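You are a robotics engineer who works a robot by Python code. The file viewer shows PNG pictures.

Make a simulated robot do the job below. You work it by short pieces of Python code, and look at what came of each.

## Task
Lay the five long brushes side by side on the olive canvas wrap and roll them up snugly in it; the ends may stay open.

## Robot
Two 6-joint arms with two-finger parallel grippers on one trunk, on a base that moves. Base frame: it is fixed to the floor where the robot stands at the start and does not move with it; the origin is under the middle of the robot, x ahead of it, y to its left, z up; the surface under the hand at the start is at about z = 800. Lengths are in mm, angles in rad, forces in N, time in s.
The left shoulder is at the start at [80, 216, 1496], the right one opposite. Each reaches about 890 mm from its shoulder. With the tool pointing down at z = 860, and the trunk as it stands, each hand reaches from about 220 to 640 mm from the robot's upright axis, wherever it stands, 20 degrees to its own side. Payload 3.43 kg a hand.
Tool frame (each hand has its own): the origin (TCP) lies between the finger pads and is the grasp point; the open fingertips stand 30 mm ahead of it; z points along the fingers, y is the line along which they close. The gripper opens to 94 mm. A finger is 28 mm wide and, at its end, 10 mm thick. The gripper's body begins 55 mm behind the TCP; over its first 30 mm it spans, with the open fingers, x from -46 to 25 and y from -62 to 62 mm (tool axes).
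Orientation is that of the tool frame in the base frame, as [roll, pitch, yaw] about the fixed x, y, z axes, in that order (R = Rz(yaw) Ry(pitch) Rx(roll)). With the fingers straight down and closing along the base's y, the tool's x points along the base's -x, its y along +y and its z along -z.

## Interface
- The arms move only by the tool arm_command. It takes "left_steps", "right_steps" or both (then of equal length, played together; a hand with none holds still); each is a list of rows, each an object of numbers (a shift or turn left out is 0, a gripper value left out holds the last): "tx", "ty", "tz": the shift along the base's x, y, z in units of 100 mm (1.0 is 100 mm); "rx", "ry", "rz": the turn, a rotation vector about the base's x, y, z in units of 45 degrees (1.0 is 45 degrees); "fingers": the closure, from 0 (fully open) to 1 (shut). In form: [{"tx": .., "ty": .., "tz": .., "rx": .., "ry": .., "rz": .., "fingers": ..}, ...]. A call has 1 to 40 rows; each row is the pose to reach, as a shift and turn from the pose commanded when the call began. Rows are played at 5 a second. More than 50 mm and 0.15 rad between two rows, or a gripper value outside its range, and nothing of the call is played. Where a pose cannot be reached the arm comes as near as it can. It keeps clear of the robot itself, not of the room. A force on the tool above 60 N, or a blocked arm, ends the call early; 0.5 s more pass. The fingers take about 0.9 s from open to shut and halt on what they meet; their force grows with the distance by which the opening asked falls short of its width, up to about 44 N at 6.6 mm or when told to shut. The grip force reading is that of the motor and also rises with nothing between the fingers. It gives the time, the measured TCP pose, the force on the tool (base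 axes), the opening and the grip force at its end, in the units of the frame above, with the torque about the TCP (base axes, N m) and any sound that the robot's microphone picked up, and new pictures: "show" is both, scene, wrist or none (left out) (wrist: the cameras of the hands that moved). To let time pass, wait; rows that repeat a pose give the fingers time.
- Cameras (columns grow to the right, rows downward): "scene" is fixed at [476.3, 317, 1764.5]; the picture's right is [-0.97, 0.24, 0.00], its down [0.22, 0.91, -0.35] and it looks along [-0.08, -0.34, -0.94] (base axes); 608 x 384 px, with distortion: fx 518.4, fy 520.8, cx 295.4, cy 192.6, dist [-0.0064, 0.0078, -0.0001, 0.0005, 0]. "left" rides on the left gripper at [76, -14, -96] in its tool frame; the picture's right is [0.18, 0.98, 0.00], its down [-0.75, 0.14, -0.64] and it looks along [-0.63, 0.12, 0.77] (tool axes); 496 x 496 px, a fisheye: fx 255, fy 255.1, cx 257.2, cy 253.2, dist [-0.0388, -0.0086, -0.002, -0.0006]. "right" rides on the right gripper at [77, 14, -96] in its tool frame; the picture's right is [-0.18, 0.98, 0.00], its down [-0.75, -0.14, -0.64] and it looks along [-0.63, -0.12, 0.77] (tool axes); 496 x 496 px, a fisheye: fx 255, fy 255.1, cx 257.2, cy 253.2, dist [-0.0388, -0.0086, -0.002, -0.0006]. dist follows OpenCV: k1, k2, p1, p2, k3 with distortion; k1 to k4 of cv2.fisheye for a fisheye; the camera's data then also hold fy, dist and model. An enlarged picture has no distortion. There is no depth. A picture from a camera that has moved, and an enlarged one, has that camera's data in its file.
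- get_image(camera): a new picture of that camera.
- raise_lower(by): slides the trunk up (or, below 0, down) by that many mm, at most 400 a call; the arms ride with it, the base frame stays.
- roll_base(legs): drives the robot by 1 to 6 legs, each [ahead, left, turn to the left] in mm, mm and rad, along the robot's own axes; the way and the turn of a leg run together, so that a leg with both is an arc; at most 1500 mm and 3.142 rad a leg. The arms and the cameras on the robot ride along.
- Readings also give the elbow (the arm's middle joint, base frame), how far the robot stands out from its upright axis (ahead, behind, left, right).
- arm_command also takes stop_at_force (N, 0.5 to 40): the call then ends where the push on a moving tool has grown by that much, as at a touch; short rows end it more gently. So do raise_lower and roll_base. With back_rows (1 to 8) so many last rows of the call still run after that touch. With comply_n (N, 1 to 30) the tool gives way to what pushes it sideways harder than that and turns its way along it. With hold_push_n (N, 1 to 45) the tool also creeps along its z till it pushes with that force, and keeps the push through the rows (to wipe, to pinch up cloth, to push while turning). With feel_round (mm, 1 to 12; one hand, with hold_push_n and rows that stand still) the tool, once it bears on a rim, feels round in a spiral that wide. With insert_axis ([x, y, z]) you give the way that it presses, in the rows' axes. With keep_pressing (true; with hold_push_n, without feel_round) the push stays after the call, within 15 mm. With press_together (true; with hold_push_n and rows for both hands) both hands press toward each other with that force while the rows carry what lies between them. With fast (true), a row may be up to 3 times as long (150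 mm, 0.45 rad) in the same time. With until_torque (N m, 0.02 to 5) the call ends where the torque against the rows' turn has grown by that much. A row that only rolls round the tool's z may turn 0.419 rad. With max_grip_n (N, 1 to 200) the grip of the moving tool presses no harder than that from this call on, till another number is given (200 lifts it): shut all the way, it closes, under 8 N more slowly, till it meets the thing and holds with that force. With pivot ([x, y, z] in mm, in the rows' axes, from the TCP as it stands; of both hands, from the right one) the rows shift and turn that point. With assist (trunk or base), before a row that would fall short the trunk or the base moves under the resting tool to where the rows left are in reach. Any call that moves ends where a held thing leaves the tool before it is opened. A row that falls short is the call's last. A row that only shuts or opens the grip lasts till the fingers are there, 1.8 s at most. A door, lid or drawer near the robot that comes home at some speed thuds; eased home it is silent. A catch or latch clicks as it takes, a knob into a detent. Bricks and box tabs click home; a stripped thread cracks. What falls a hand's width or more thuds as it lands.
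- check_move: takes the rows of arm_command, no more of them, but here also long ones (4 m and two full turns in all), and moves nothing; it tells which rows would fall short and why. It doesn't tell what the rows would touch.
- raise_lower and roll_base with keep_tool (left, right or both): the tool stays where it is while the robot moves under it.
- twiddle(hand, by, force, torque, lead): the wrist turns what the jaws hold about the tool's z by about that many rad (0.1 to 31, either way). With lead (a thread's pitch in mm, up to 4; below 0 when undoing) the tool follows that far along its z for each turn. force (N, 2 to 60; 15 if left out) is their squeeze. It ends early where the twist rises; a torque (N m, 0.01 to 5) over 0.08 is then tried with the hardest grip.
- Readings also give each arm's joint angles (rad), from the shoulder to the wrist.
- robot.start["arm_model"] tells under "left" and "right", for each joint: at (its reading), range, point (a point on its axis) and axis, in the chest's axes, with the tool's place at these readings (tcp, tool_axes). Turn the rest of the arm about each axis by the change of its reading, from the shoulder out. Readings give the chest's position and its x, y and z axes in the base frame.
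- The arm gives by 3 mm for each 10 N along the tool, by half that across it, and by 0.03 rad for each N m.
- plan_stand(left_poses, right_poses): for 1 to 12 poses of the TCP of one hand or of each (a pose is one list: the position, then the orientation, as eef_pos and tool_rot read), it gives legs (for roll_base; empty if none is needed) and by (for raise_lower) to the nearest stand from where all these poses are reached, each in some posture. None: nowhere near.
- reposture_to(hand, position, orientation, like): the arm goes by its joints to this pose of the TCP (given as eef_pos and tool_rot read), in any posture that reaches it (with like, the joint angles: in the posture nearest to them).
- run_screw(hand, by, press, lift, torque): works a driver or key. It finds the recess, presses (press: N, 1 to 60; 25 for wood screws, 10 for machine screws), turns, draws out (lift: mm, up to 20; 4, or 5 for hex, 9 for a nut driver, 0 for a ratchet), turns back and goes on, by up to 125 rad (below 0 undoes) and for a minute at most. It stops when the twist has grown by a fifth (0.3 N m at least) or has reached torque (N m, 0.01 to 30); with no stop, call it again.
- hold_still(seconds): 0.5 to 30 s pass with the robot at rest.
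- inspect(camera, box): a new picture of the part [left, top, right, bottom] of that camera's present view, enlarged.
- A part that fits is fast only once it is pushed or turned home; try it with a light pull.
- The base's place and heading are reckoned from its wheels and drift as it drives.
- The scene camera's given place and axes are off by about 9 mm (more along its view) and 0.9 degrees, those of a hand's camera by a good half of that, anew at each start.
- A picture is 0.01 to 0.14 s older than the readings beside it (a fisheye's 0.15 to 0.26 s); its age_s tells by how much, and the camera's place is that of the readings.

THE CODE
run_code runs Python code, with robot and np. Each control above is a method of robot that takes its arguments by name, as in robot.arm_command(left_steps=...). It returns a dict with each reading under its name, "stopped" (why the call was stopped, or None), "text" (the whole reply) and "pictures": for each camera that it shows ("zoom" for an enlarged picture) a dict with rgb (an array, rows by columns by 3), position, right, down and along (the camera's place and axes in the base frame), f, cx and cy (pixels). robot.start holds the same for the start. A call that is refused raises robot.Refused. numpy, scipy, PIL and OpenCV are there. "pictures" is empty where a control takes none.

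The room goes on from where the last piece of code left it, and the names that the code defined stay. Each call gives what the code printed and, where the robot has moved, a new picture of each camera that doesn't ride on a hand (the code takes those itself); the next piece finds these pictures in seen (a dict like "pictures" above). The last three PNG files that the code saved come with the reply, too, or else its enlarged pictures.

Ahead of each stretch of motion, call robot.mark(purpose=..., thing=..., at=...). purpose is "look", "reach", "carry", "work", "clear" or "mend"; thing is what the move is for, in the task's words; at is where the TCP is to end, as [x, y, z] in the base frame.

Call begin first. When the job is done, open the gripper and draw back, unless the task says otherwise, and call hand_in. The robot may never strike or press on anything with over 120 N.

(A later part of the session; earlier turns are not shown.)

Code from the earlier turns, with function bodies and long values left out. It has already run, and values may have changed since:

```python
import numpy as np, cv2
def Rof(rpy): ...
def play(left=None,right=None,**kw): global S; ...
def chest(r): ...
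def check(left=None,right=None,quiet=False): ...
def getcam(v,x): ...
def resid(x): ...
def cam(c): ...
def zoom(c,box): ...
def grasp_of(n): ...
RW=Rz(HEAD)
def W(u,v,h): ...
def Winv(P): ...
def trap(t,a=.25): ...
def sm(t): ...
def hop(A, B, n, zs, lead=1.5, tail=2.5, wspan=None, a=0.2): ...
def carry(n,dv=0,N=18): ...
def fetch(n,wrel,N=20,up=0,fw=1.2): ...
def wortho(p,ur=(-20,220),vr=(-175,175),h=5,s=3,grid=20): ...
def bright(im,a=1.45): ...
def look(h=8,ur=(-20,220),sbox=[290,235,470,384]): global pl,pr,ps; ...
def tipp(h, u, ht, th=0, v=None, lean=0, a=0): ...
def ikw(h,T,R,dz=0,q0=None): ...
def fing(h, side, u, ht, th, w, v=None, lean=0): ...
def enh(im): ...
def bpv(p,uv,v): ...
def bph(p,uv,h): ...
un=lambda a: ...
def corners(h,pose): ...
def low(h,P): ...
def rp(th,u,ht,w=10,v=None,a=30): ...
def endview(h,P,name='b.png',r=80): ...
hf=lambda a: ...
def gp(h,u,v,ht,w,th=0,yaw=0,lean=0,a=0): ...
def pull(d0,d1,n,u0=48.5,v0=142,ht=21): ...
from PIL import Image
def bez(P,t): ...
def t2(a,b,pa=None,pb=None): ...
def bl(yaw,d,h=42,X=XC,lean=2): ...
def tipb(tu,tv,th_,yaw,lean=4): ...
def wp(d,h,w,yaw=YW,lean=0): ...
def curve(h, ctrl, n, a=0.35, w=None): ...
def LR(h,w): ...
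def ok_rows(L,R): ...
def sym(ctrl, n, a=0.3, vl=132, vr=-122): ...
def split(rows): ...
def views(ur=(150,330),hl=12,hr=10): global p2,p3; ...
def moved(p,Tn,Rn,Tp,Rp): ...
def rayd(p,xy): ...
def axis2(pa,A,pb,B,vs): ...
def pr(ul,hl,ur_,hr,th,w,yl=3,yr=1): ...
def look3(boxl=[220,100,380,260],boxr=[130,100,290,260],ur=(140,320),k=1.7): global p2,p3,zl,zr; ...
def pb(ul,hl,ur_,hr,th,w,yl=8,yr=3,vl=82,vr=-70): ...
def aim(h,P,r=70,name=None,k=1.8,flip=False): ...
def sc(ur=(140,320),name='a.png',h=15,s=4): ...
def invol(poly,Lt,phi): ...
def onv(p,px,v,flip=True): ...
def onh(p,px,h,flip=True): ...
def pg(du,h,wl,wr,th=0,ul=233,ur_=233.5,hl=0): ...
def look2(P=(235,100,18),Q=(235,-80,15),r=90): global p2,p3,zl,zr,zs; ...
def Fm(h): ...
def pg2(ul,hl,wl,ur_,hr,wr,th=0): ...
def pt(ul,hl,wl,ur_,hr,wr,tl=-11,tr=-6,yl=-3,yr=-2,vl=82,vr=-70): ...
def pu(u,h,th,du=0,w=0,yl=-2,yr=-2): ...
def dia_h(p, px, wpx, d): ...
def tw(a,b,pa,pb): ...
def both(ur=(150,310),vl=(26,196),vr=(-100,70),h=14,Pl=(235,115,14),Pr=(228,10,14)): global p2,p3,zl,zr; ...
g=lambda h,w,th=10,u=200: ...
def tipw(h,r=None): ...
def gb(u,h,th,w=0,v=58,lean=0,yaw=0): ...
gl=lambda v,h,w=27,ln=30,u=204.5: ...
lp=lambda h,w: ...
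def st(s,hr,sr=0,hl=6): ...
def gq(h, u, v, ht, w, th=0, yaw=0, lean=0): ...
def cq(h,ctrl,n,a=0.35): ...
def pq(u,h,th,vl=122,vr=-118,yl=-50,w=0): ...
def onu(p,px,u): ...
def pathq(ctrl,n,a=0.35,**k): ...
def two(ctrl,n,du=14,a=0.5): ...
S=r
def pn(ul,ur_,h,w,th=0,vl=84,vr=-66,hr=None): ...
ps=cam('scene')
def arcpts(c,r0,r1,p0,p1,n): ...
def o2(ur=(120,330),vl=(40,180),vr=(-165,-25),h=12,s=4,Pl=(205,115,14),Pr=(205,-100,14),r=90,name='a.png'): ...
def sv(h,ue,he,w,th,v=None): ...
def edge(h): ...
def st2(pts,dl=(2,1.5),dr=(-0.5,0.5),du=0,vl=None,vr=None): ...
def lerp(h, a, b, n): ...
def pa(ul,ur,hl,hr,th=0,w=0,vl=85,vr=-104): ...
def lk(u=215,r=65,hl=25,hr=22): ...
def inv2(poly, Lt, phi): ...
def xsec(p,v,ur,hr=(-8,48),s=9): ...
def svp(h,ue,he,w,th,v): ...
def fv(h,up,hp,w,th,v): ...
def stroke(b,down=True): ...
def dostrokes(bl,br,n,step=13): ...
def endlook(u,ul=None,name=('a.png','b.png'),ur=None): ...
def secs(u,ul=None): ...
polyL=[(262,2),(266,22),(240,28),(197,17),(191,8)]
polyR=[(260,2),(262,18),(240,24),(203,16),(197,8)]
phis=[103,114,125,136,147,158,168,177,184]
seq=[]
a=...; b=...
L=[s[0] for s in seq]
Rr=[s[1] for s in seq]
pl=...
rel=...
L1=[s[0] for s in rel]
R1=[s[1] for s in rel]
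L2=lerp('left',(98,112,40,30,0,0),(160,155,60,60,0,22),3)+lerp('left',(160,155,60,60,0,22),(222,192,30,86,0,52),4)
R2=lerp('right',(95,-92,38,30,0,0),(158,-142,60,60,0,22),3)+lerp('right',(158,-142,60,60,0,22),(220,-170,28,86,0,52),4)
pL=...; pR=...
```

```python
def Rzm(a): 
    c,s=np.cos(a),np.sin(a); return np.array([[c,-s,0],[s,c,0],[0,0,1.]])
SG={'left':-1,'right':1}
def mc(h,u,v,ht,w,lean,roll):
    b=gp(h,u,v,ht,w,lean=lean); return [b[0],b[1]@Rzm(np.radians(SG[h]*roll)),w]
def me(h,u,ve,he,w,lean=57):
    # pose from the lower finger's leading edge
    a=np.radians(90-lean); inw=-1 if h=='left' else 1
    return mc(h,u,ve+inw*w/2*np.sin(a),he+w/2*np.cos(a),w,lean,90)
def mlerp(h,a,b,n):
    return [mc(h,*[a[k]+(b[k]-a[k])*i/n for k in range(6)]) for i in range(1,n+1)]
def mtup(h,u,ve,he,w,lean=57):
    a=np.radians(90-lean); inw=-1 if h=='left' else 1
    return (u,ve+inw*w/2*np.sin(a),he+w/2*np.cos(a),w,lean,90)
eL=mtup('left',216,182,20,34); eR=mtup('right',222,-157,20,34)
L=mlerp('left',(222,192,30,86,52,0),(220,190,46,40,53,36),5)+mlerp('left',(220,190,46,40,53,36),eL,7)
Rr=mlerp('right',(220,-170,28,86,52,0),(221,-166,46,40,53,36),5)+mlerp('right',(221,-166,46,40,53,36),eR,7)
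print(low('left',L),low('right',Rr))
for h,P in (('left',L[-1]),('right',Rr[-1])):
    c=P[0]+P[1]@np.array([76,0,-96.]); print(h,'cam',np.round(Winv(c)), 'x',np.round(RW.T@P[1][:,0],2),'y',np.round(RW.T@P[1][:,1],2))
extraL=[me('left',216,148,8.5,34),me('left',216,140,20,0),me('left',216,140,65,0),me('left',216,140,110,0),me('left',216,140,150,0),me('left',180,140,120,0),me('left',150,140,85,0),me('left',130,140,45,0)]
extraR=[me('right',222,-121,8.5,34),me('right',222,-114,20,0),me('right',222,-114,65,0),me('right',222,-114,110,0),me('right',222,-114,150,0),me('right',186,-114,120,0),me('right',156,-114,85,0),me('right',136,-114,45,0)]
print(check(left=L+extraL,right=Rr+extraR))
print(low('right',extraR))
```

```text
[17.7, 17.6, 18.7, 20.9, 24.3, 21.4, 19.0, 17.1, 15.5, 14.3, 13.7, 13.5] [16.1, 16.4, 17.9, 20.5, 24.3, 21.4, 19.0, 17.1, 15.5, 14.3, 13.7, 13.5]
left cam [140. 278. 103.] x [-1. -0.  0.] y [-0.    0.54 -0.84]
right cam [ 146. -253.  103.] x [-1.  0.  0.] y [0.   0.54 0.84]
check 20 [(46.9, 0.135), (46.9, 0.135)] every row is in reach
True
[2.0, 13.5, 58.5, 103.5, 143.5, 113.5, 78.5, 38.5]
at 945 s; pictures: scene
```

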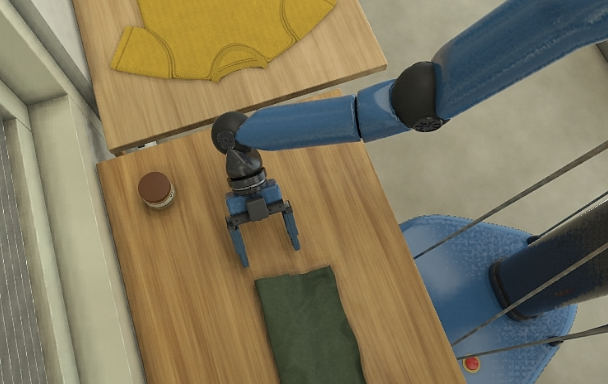

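```python
L=L+[me('left',216,174,12.5,34)]; Rr=Rr+[me('right',222,-149,11,34)]
def le(h):
    # measured leading edge of the lower finger
    T=np.array(S[h+'_eef_pos']); R=Rof(S[h+'_tool_rot']); w=S[h+'_grip_width']
    sy=1 if (R[2,1]<0) else -1
    return np.round(Winv(T+R@np.array([0,sy*w/2,30.])),1)
robot.mark(purpose='reach', thing='olive canvas wrap', at=[float(x) for x in me('left',216,140,20,0)[0]])
if check(left=L,right=Rr,quiet=True):
    play(left=L,right=Rr)
    print(le('left'),le('right'))
    p=aim('left',(216,160,14),r=70,name='b.png')
    p2=aim('right',(222,-135,14),r=70,name='c.png')
```

```text
t 948.1 stopped: None chest z 1416.2
  left [453.9, 452.0, 839.1] err [ 0.7  0.4 -5. ] [-0.001 -0.    -0.001] w 34.5 gf 0.0 F [-0.4, 0.6, -0.2] q [0.31, 0.39, 0.0, 0.83, 0.93, -1.63, -0.46]
  right [486.5, 97.2, 841.5] err [ 0.8 -1.  -1.1] [0.005 0.004 0.005] w 33.5 gf 0.1 F [0.9, 0.4, -0.4] q [0.28, 0.41, 0.0, 0.81, 0.94, -1.6, -0.45]
  | left joints allow a turn about the tool's z of: [2.443, -3.316]
  | right joints allow a turn about the tool's z of: [3.316, -2.443]
[216.8 174.5   7.3] [ 222.5 -149.8   10.2]
at 948 s; pictures: scene, b.png, c.png
```

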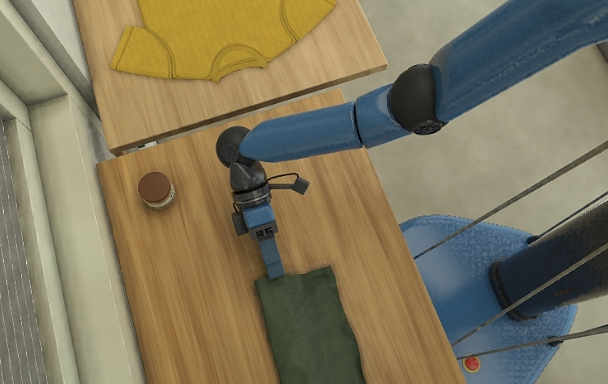

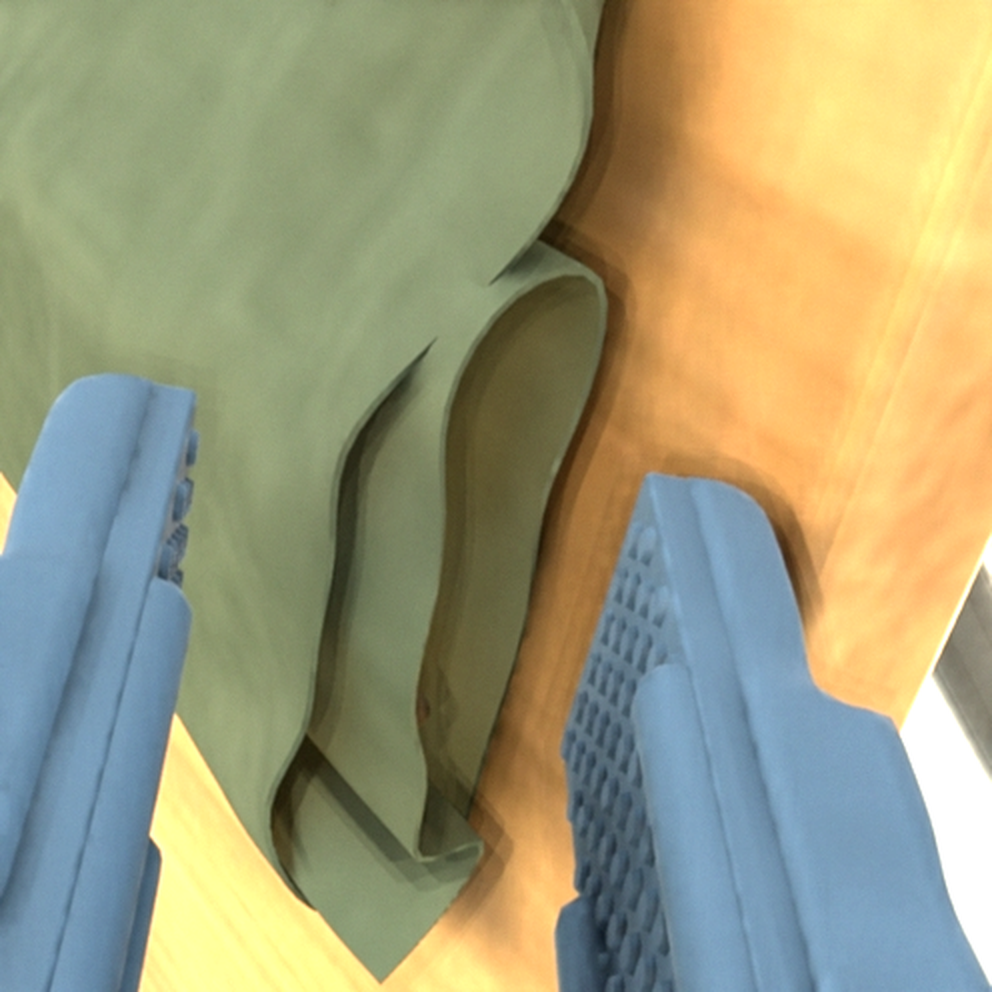

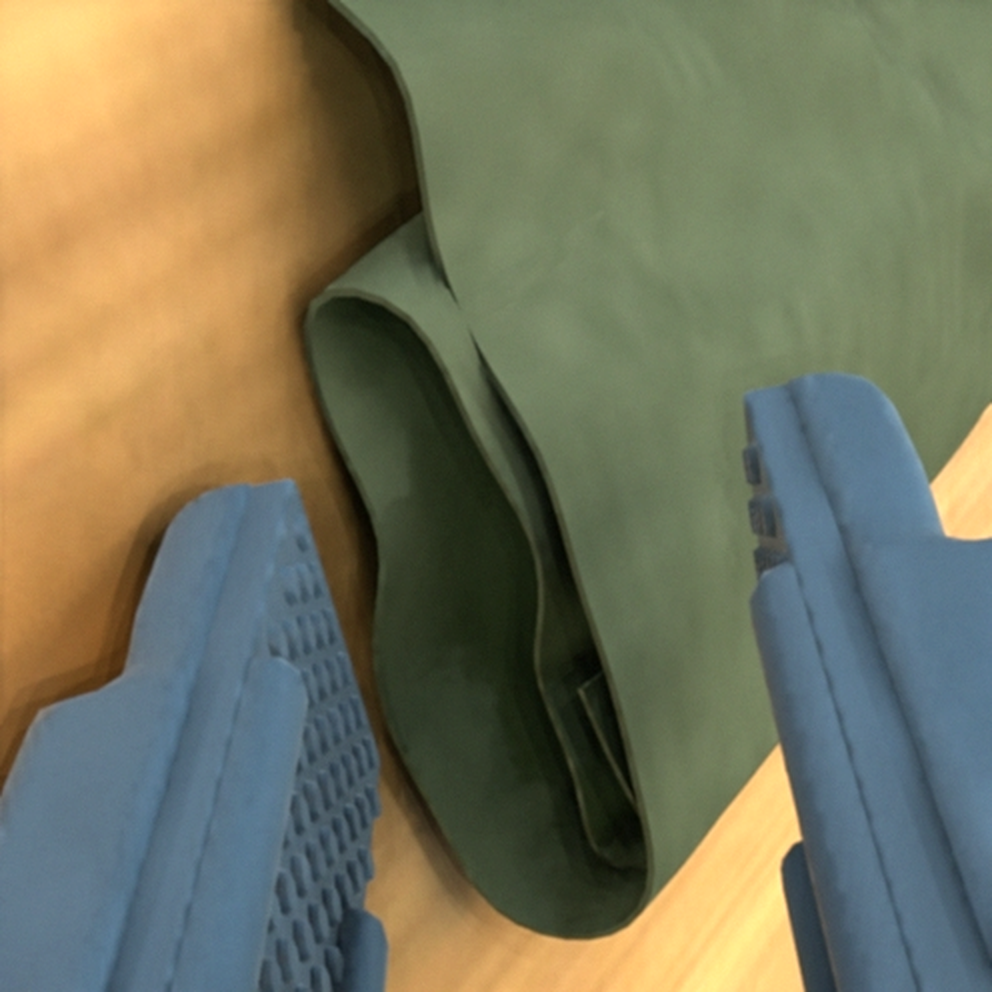

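```python
def ray(p,px,size=992):
    H_,W_=p['rgb'].shape[:2]; x=px[0]*W_/size; y=px[1]*H_/size
    d=np.array(p['along'])+(x-p['cx'])/p['f']*np.array(p['right'])+(y-p['cy'])/p['f']*np.array(p['down'])
    return Winv(np.array(p['position'])), RW.T@d
def hit(p,px,cam2,plane_v,prof):
    # intersect ray with the ruled surface seen in the end view: prof = [(u,h)] on plane_v
    o,d=ray(p,px); best=None
    for t in np.arange(80,260,0.1):
        X=o+d/np.linalg.norm(d)*t; k=(plane_v-cam2[1])/(X[1]-cam2[1]); q=cam2+(X-cam2)*k
        e=abs(q[2]-np.interp(q[0],[a for a,b in prof],[b for a,b in prof]))
        if best is None or e<best[0]: best=(e,X)
    return np.round(best[1],1)
cL=Winv(np.array(pL['position'])); cR=Winv(np.array(pR['position']))
inL=[(197,12),(203,14.5),(210,13.7),(218,12.3),(225,12),(235,12.7),(243,11.5),(250,8.5)]
outL=[(200,15),(207,19.5),(215,21.7),(225,21),(235,20.3),(247,19.3)]
botL=[(197,-1),(210,-1),(220,-0.5),(235,-2),(260,-2.3)]
for n,prof,pxs in (('inner',inL,[(470,350),(445,440),(442,540),(425,650)]),('outer',outL,[(400,385),(340,470),(333,570),(312,700)]),('bottom',botL,[(590,400),(548,500),(528,620)])):
    print('L',n,[list(hit(p,q,cL,153,prof)) for q in pxs])
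inR=[(206,9),(212,11.5),(220,14),(228,15.5),(235,13.5),(243,10.5),(255,12)]
outR=[(208,11),(216,15.5),(225,19),(235,21),(250,23.5)]
botR=[(208,-3),(218,-1.5),(226,-0.5),(236,-2.5),(246,-4)]
for n,prof,pxs in (('inner',inR,[(415,325),(465,420),(515,505),(540,590),(540,680)]),('outer',outR,[(480,360),(540,460),(575,570)]),('bottom',botR,[(318,385),(378,530),(378,680)])):
    print('R',n,[list(hit(p2,q,cR,-133,prof)) for q in pxs])
```

```text
L inner [[np.float64(202.0), np.float64(151.6), np.float64(13.9)], [np.float64(212.1), np.float64(149.6), np.float64(12.8)], [np.float64(222.1), np.float64(151.3), np.float64(11.9)], [np.float64(233.4), np.float64(153.6), np.float64(12.7)]]
L outer [[np.float64(206.3), np.float64(148.9), np.float64(18.6)], [np.float64(216.7), np.float64(145.1), np.float64(20.7)], [np.float64(227.4), np.float64(146.1), np.float64(20.1)], [np.float64(244.9), np.float64(144.6), np.float64(18.6)]]
L bottom [[np.float64(208.0), np.float64(152.4), np.float64(-1.2)], [np.float64(219.9), np.float64(150.7), np.float64(-1.0)], [np.float64(234.4), np.float64(151.3), np.float64(-2.3)]]
R inner [[np.float64(203.0), np.float64(-133.0), np.float64(9.0)], [np.float64(211.7), np.float64(-132.0), np.float64(11.2)], [np.float64(220.2), np.float64(-130.7), np.float64(13.6)], [np.float64(227.9), np.float64(-131.8), np.float64(15.3)], [np.float64(239.9), np.float64(-129.3), np.float64(11.1)]]
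R outer [[np.float64(208.6), np.float64(-126.9), np.float64(10.2)], [np.float64(217.3), np.float64(-127.6), np.float64(14.9)], [np.float64(226.0), np.float64(-130.8), np.float64(18.8)]]
R bottom [[np.float64(208.3), np.float64(-134.1), np.float64(-2.6)], [np.float64(222.7), np.float64(-133.4), np.float64(-0.8)], [np.float64(235.9), np.float64(-138.9), np.float64(-0.9)]]
at 948 s; pictures: none, as the robot has not moved
```

```python
for h,pp,px in (('left',p,(650,473)),('right',p2,(292,480))):
    e=le(h); o,d=ray(pp,px)
    X=o+d*((e[2]-o[2])/d[2]); print(h,'edge',e,'near corner seen at',np.round(X,1))
o,d=ray(p,(195,391)); print('upper L',np.round(o+d*((7.3+28.9-o[2])/d[2]),1),'model',(202.8,174.5-18.8))
o,d=ray(p2,(747,393)); print('upper R',np.round(o+d*((10.2+28.1-o[2])/d[2]),1),'model',(208.5,-149.8+18.2))
```

```text
left edge [216.8 174.5   7.3] near corner seen at [204.5 170.3   7.3]
right edge [ 222.5 -149.8   10.2] near corner seen at [ 207.  -153.    10.2]
upper L [207.7 143.7  36.2] model (202.8, 155.7)
upper R [ 208.1 -131.7   38.3] model (208.5, -131.60000000000002)
at 948 s; pictures: none, as the robot has not moved
```

```python
L=[me('left',215.5,v,h,34) for v,h in [(166,13.3),(158,13.3),(152,13.5),(147,14),(145,16.5)]]
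Rr=[me('right',222,v,h,34) for v,h in [(-141,9.2),(-133,9),(-127,9),(-122,9.5),(-119.5,12)]]
if check(left=L,right=Rr,quiet=True):
    play(left=L,right=Rr)
    print(le('left'),le('right'))
    p=aim('left',(216,150,16),r=60,name='b.png')
    p2=aim('right',(222,-125,16),r=60,name='c.png')
```

```text
t 949.6 stopped: None chest z 1416.2
  left [456.0, 421.8, 845.6] err [ 1.2 -0.8 -2.5] [-0.001 -0.002 -0.001] w 34.5 gf 0.1 F [0.1, -0.1, -0.2] q [0.25, 0.35, 0.0, 0.91, 0.95, -1.6, -0.4]
  right [484.5, 126.8, 843.1] err [ 1.  -0.8 -0.5] [0.005 0.004 0.007] w 33.5 gf 0.1 F [-0.7, 0.1, -0.2] q [0.22, 0.38, 0.0, 0.86, 0.96, -1.57, -0.39]
  | left joints allow a turn about the tool's z of: [2.618, -3.316]
  | right joints allow a turn about the tool's z of: [3.316, -2.618]
[216.6 144.2  13.8] [ 222.7 -120.1   11.8]
at 950 s; pictures: scene, b.png, c.png
```

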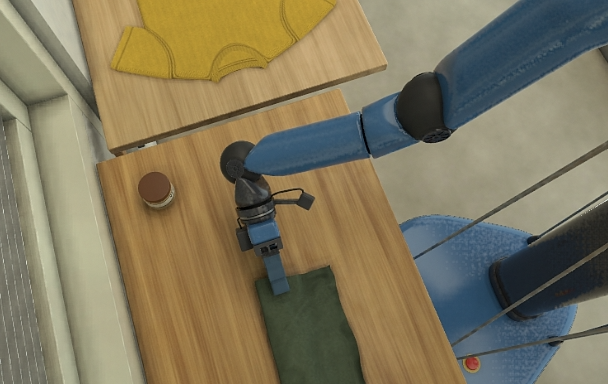

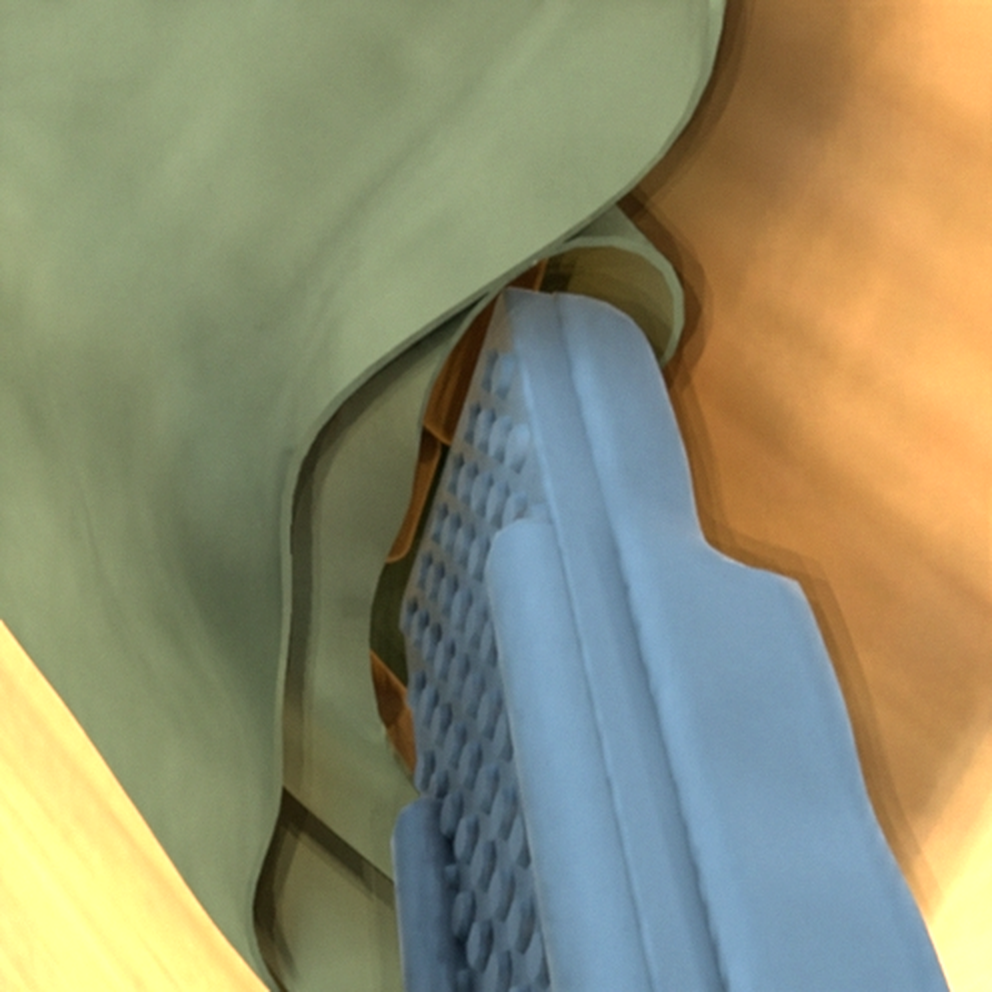

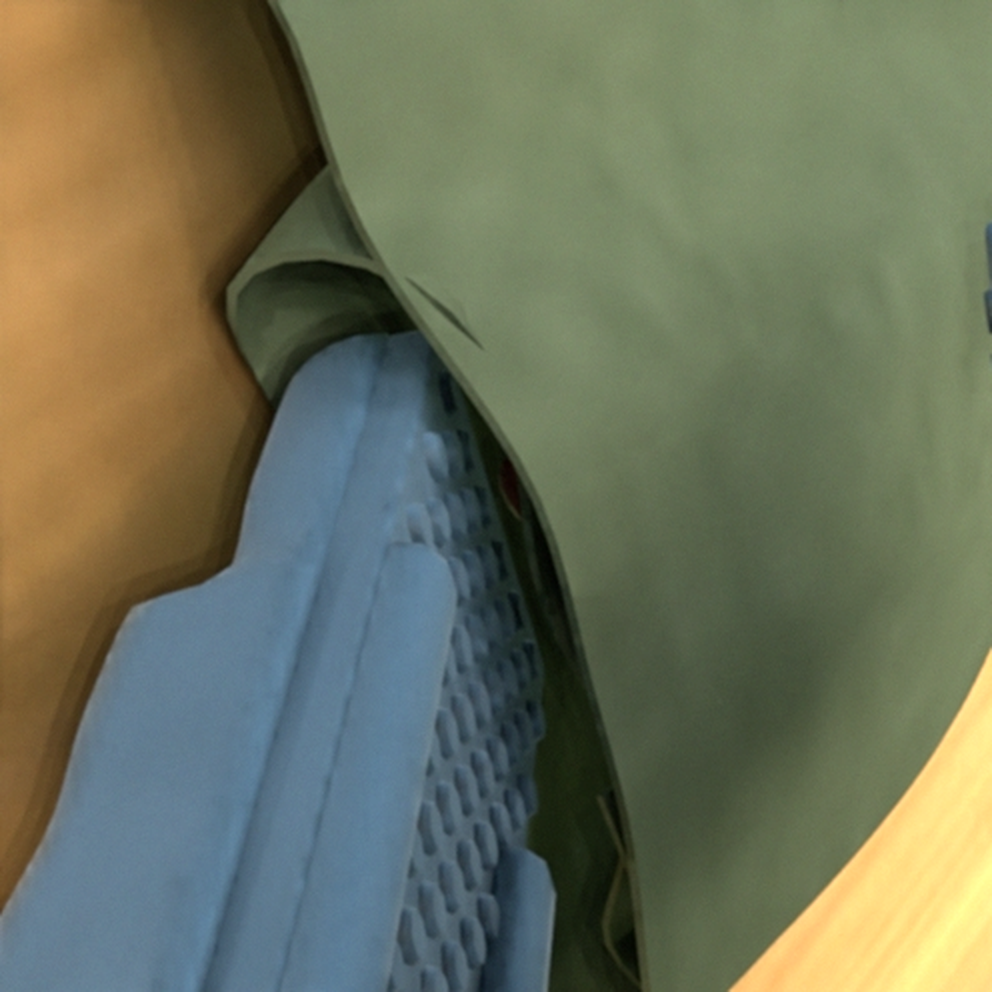

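```python
import inspect as _ins
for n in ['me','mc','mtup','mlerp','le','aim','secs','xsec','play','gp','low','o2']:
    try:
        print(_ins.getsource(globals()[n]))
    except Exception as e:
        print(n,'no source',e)
print(le('left'),le('right'))
pl=robot.get_image('left')['pictures']['left']; pr=robot.get_image('right')['pictures']['right']; ps=robot.get_image('scene')['pictures']['scene']
Image.fromarray(np.hstack([pl['rgb'],pr['rgb']])).save('a.png')
Image.fromarray(ps['rgb']).resize((1216,768)).save('b.png')
```

```text
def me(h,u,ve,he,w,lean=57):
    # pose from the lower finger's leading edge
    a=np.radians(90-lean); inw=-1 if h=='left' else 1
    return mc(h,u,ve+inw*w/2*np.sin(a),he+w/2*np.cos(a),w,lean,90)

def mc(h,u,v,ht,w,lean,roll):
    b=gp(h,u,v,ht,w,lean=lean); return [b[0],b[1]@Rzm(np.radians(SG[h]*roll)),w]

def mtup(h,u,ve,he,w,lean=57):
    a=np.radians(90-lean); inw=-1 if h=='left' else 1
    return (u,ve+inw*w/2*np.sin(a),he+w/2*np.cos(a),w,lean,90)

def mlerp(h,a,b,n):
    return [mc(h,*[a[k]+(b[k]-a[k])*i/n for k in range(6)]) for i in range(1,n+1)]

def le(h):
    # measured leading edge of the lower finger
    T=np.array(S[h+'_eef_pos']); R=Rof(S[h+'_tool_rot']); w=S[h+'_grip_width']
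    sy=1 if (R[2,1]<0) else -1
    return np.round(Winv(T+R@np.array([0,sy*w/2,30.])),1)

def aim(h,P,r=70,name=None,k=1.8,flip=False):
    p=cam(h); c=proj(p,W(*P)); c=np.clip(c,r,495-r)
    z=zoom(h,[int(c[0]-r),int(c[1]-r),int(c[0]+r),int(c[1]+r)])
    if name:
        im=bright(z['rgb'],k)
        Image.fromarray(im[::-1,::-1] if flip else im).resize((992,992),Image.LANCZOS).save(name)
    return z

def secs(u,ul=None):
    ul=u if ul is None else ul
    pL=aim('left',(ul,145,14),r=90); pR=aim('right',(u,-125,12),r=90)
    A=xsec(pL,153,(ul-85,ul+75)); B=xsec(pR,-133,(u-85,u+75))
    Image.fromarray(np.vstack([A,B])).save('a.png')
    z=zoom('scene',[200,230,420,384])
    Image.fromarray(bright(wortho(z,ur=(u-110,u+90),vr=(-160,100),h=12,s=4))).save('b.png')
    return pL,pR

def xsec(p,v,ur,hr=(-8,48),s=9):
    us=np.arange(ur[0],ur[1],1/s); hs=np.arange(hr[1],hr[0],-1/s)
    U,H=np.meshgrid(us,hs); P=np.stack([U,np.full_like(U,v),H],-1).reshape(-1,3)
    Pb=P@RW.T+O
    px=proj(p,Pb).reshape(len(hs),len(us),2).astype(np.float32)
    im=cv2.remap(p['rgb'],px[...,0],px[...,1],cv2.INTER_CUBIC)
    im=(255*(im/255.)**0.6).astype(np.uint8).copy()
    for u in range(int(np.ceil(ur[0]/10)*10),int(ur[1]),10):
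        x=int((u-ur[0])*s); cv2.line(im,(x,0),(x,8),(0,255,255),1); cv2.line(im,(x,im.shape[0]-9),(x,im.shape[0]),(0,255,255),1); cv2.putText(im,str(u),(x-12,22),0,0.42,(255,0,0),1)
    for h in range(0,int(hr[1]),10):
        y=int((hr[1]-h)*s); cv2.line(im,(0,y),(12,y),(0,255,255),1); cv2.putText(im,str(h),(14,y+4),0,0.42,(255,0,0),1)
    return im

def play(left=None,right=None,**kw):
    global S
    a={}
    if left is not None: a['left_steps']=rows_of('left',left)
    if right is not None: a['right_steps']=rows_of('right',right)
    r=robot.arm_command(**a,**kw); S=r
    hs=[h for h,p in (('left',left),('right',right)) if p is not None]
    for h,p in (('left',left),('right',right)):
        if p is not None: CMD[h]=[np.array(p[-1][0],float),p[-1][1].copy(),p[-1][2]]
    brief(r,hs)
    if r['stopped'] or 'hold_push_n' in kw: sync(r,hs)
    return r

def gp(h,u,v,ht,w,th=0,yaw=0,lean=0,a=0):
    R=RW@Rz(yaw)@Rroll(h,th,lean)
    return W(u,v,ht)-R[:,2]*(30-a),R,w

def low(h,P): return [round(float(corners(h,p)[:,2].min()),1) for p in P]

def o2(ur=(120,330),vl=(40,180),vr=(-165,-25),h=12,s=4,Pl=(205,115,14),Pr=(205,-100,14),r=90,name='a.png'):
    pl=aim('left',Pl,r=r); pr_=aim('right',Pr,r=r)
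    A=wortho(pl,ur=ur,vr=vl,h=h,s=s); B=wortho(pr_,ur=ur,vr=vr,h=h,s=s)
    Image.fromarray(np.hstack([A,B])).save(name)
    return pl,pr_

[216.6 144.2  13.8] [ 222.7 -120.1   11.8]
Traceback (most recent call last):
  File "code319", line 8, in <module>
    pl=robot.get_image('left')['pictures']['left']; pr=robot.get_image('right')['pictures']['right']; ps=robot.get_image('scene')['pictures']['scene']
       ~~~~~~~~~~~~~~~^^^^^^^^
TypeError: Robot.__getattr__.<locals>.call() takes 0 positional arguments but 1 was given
at 950 s; pictures: none, as the robot has not moved
```

```python
pl=cam('left'); pr=cam('right'); ps=cam('scene')
Image.fromarray(np.hstack([bright(pl['rgb']),bright(pr['rgb'])])).save('a.png')
Image.fromarray(ps['rgb']).resize((1216,768)).save('b.png')
```

```text
at 950 s; pictures: a.png, b.png
```

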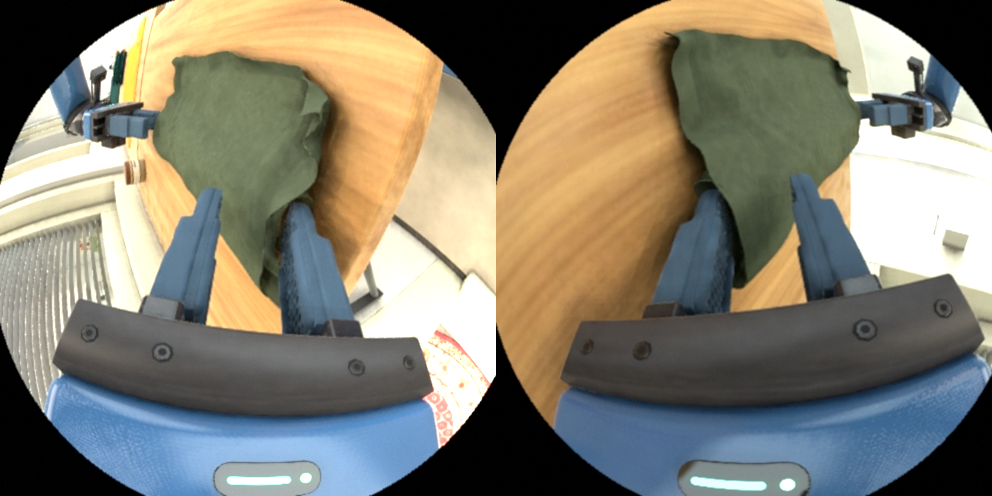

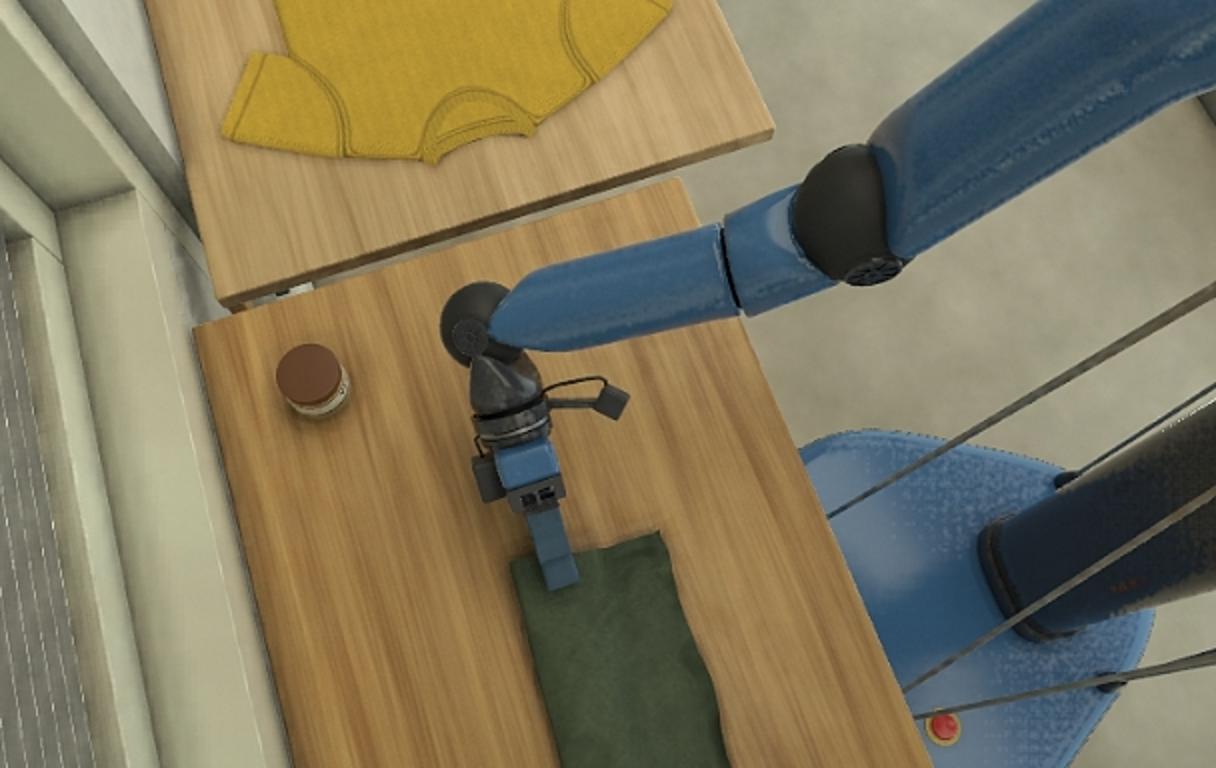

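```python
zl=zoom('left',[215,150,375,310]); zr=zoom('right',[140,125,300,285])
A=bright(zl['rgb'],2.0); B=bright(zr['rgb'],2.0)
Image.fromarray(np.rot90(A,-1).copy()).resize((992,992),Image.LANCZOS).save('a.png')
Image.fromarray(np.rot90(B,1).copy()).resize((992,992),Image.LANCZOS).save('b.png')
print(Winv(np.array(zl['position'])),Winv(np.array(zr['position'])))
```

```text
[141.9802597  226.09891994 102.94191353] [ 159.97638539 -205.90521672   97.10307667]
at 950 s; pictures: a.png, b.png
```

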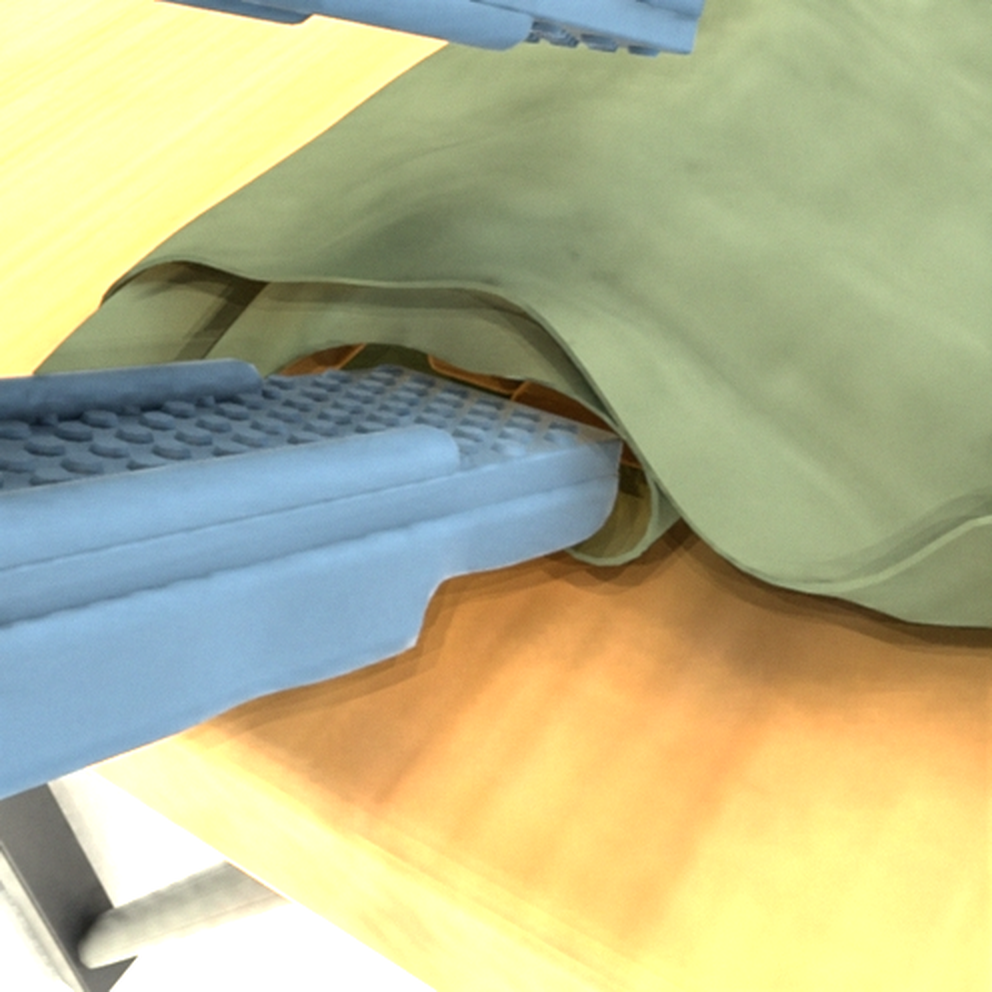

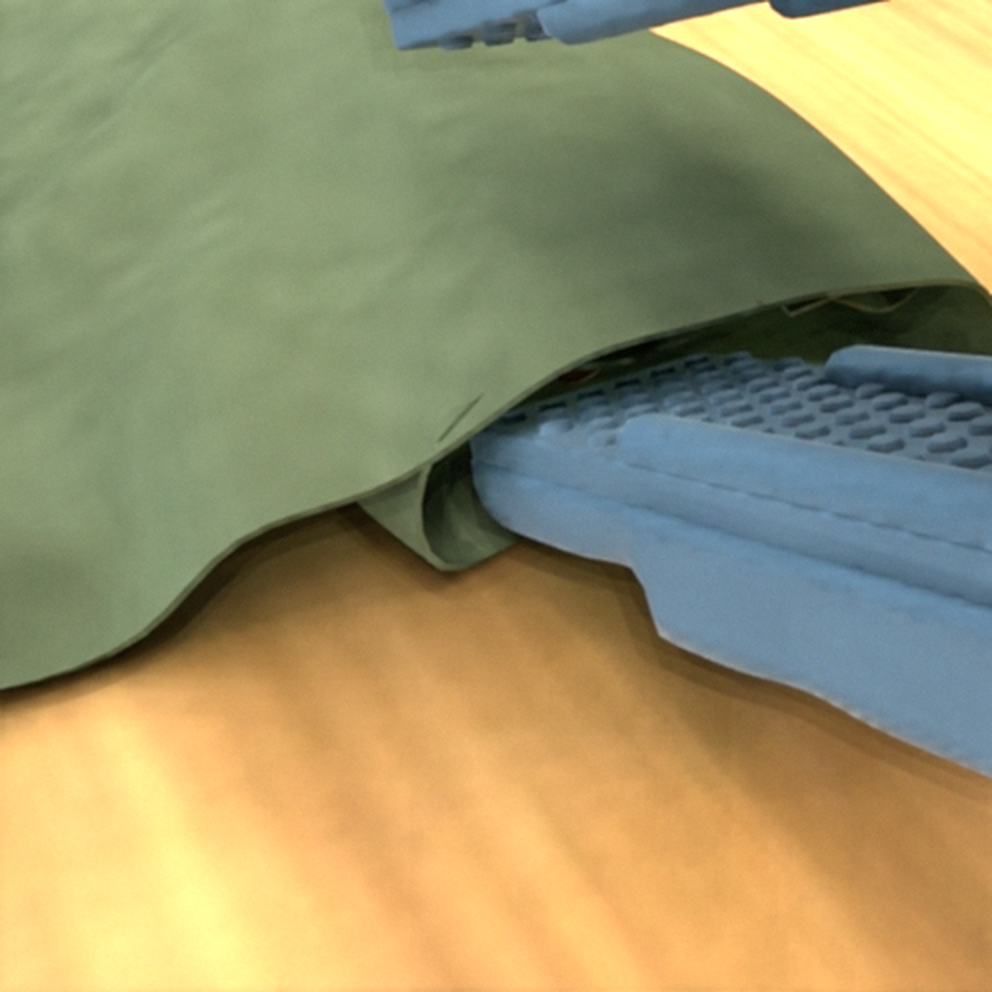

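```python
def unL(px): return (px[1],992-px[0])   # undo rot90(-1)
def unR(px): return (992-px[1],px[0])
def hit(p,px,h=None,v=None):
    o,d=ray(p,px)
    t=(h-o[2])/d[2] if h is not None else (v-o[1])/d[1]
    return np.round(o+t*d,1)
print('L tip near corner',hit(zl,unL((620,440)),h=13.8),'far',hit(zl,unL((385,365)),h=13.8))
print('L loop bottom',hit(zl,unL((600,565)),h=1.5))
for nm,px in [('loop side',(655,500)),('in',(600,415)),('in',(520,378)),('in',(400,345)),('in',(330,348)),('in',(275,372)),('out',(800,590)),('out',(680,520)),('out',(600,400)),('out',(520,305)),('out',(400,283)),('out',(260,280)),('out',(180,260)),('out',(110,290))]:
    print(nm,px,[tuple(map(float,hit(zl,unL(px),v=v)[[0,2]])) for v in (140,145,150,155)])
print('R tip near corner',hit(zr,unR((472,437)),h=11.8),'far',hit(zr,unR((720,355)),h=11.8))
print('R loop bottom',hit(zr,unR((455,570)),h=1.5), 'tail',hit(zr,unR((50,680)),h=1.5))
for nm,px in [('loop side',(422,510)),('out',(300,515)),('out',(420,470)),('out',(500,412)),('out',(600,352)),('out',(700,320)),('out',(800,297)),('out',(950,282))]:
    print(nm,px,[tuple(map(float,hit(zr,unR(px),v=v)[[0,2]])) for v in (-115,-120,-125,-130)])
z=zoom('scene',[235,245,345,315]); Image.fromarray(bright(wortho(z,ur=(150,300),vr=(-170,-70),h=20,s=7))).save('a.png')
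```

```text
L tip near corner [201.4 144.4  13.8] far [230.5 144.4  13.8]
L loop bottom [202.3 149.7   1.5]
loop side (655, 500) [(201.5, 2.0), (198.1, 7.9), (194.6, 13.8), (191.2, 19.6)]
in (600, 415) [(206.5, 11.6), (202.8, 16.9), (199.0, 22.3), (195.3, 27.6)]
in (520, 378) [(215.8, 13.4), (211.5, 18.6), (207.2, 23.8), (202.9, 29.0)]
in (400, 345) [(232.0, 12.9), (226.7, 18.1), (221.5, 23.4), (216.3, 28.6)]
in (330, 348) [(243.7, 8.9), (237.8, 14.4), (231.9, 19.9), (226.0, 25.3)]
in (275, 372) [(255.4, 1.5), (248.8, 7.4), (242.2, 13.3), (235.6, 19.2)]
out (800, 590) [(186.5, -3.6), (184.0, 2.6), (181.4, 8.8), (178.8, 15.0)]
out (680, 520) [(198.9, 0.4), (195.6, 6.3), (192.3, 12.3), (189.0, 18.2)]
out (600, 400) [(206.2, 13.7), (202.5, 18.9), (198.7, 24.1), (195.0, 29.3)]
out (520, 305) [(213.9, 23.4), (209.7, 28.0), (205.5, 32.6), (201.3, 37.3)]
out (400, 283) [(229.5, 22.1), (224.5, 26.8), (219.4, 31.5), (214.3, 36.2)]
out (260, 280) [(252.5, 16.6), (246.1, 21.6), (239.7, 26.6), (233.3, 31.7)]
out (180, 260) [(266.9, 16.1), (259.7, 21.1), (252.4, 26.2), (245.2, 31.2)]
out (110, 290) [(285.4, 6.6), (277.0, 12.2), (268.7, 17.8), (260.4, 23.4)]
R tip near corner [ 208.1 -124.3   11.8] far [ 237.3 -123.5   11.8]
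R loop bottom [ 204.4 -130.1    1.5] tail [ 171.8 -126.3    1.5]
loop side (422, 510) [(208.6, -6.2), (206.0, -0.5), (203.3, 5.1), (200.6, 10.8)]
out (300, 515) [(195.9, -1.3), (193.9, 4.1), (191.9, 9.6), (189.9, 15.0)]
out (420, 470) [(208.0, -0.3), (205.4, 5.0), (202.8, 10.4), (200.1, 15.8)]
out (500, 412) [(216.5, 4.4), (213.4, 9.5), (210.3, 14.6), (207.2, 19.7)]
out (600, 352) [(227.9, 8.8), (224.2, 13.7), (220.5, 18.5), (216.7, 23.4)]
out (700, 320) [(241.0, 9.4), (236.5, 14.2), (232.1, 19.0), (227.6, 23.9)]
out (800, 297) [(256.0, 8.6), (250.7, 13.4), (245.4, 18.3), (240.2, 23.2)]
out (950, 282) [(283.9, 3.6), (277.1, 8.7), (270.3, 13.8), (263.5, 19.0)]
at 950 s; pictures: a.png
```

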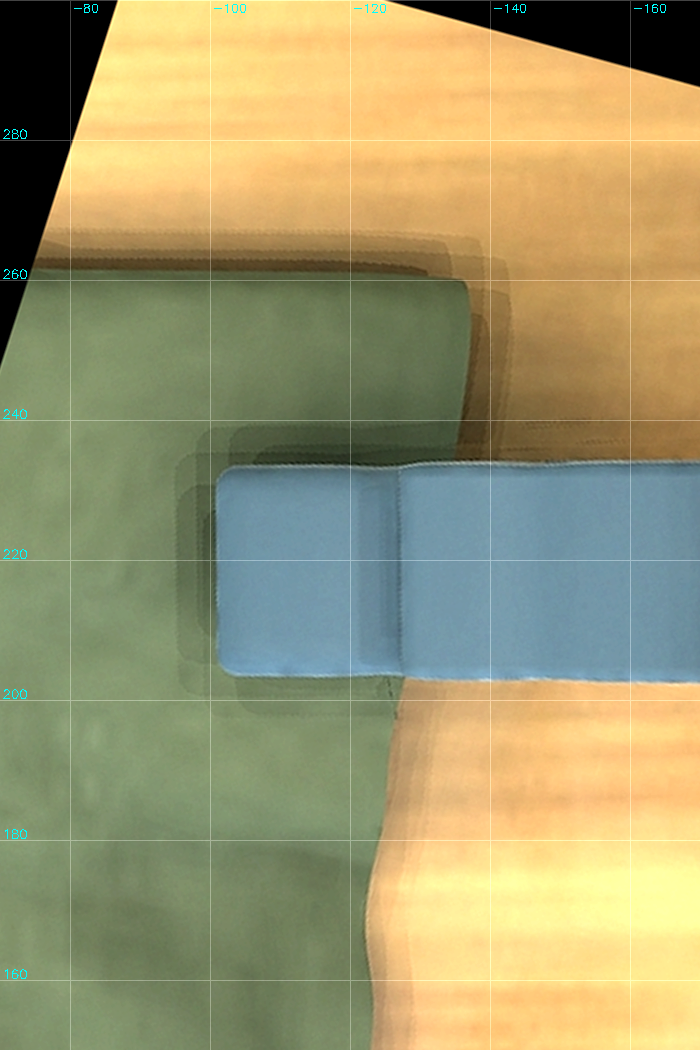

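```python
robot.mark(purpose='reach',thing='olive canvas wrap',at=[float(x) for x in me('left',215.5,138.5,19.5,28)[0]])
PL=mlerp('left',mtup('left',215.5,145,16.5,34),mtup('left',215.5,138.5,19.5,28),4)
PR=mlerp('right',mtup('right',222,-119.5,12,34),mtup('right',222,-114.5,14.5,28),4)
print(low('left',PL),low('right',PR))
if check(left=PL,right=PR,quiet=True):
    play(left=PL,right=PR)
print(le('left'),le('right'))
def tips(k=2.0):
    global zl,zr
    zl=zoom('left',[205,140,375,310]); zr=zoom('right',[140,120,310,290])
    Image.fromarray(np.rot90(bright(zl['rgb'],k),-1).copy()).resize((992,992),Image.LANCZOS).save('a.png')
    Image.fromarray(np.rot90(bright(zr['rgb'],k),1).copy()).resize((992,992),Image.LANCZOS).save('b.png')
tips()
z=zoom('scene',[235,245,345,315]); Image.fromarray(bright(wortho(z,ur=(170,290),vr=(-170,-70),h=20,s=6))).save('c.png')
```

```text
[10.7, 11.5, 12.2, 13.0] [6.1, 6.7, 7.4, 8.0]
t 951.6 stopped: None chest z 1416.2
  left [454.6, 417.7, 845.8] err [-0.6 -0.1 -2.8] [-0.001 -0.    -0.001] w 27.3 gf 0.0 F [0.4, 0.6, 0.0] q [0.24, 0.35, 0.0, 0.92, 0.96, -1.6, -0.38]
  right [483.1, 131.0, 842.3] err [-0.2  0.  -1.3] [0.005 0.004 0.007] w 28.1 gf 0.1 F [-0.5, -0.3, -0.5] q [0.21, 0.37, 0.0, 0.86, 0.96, -1.56, -0.39]
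  | left joints allow a turn about the tool's z of: [2.618, -3.316]
  | right joints allow a turn about the tool's z of: [3.316, -2.618]
[214.9 138.3  17. ] [ 221.6 -114.3   13.3]
at 952 s; pictures: scene, a.png, b.png, c.png
```

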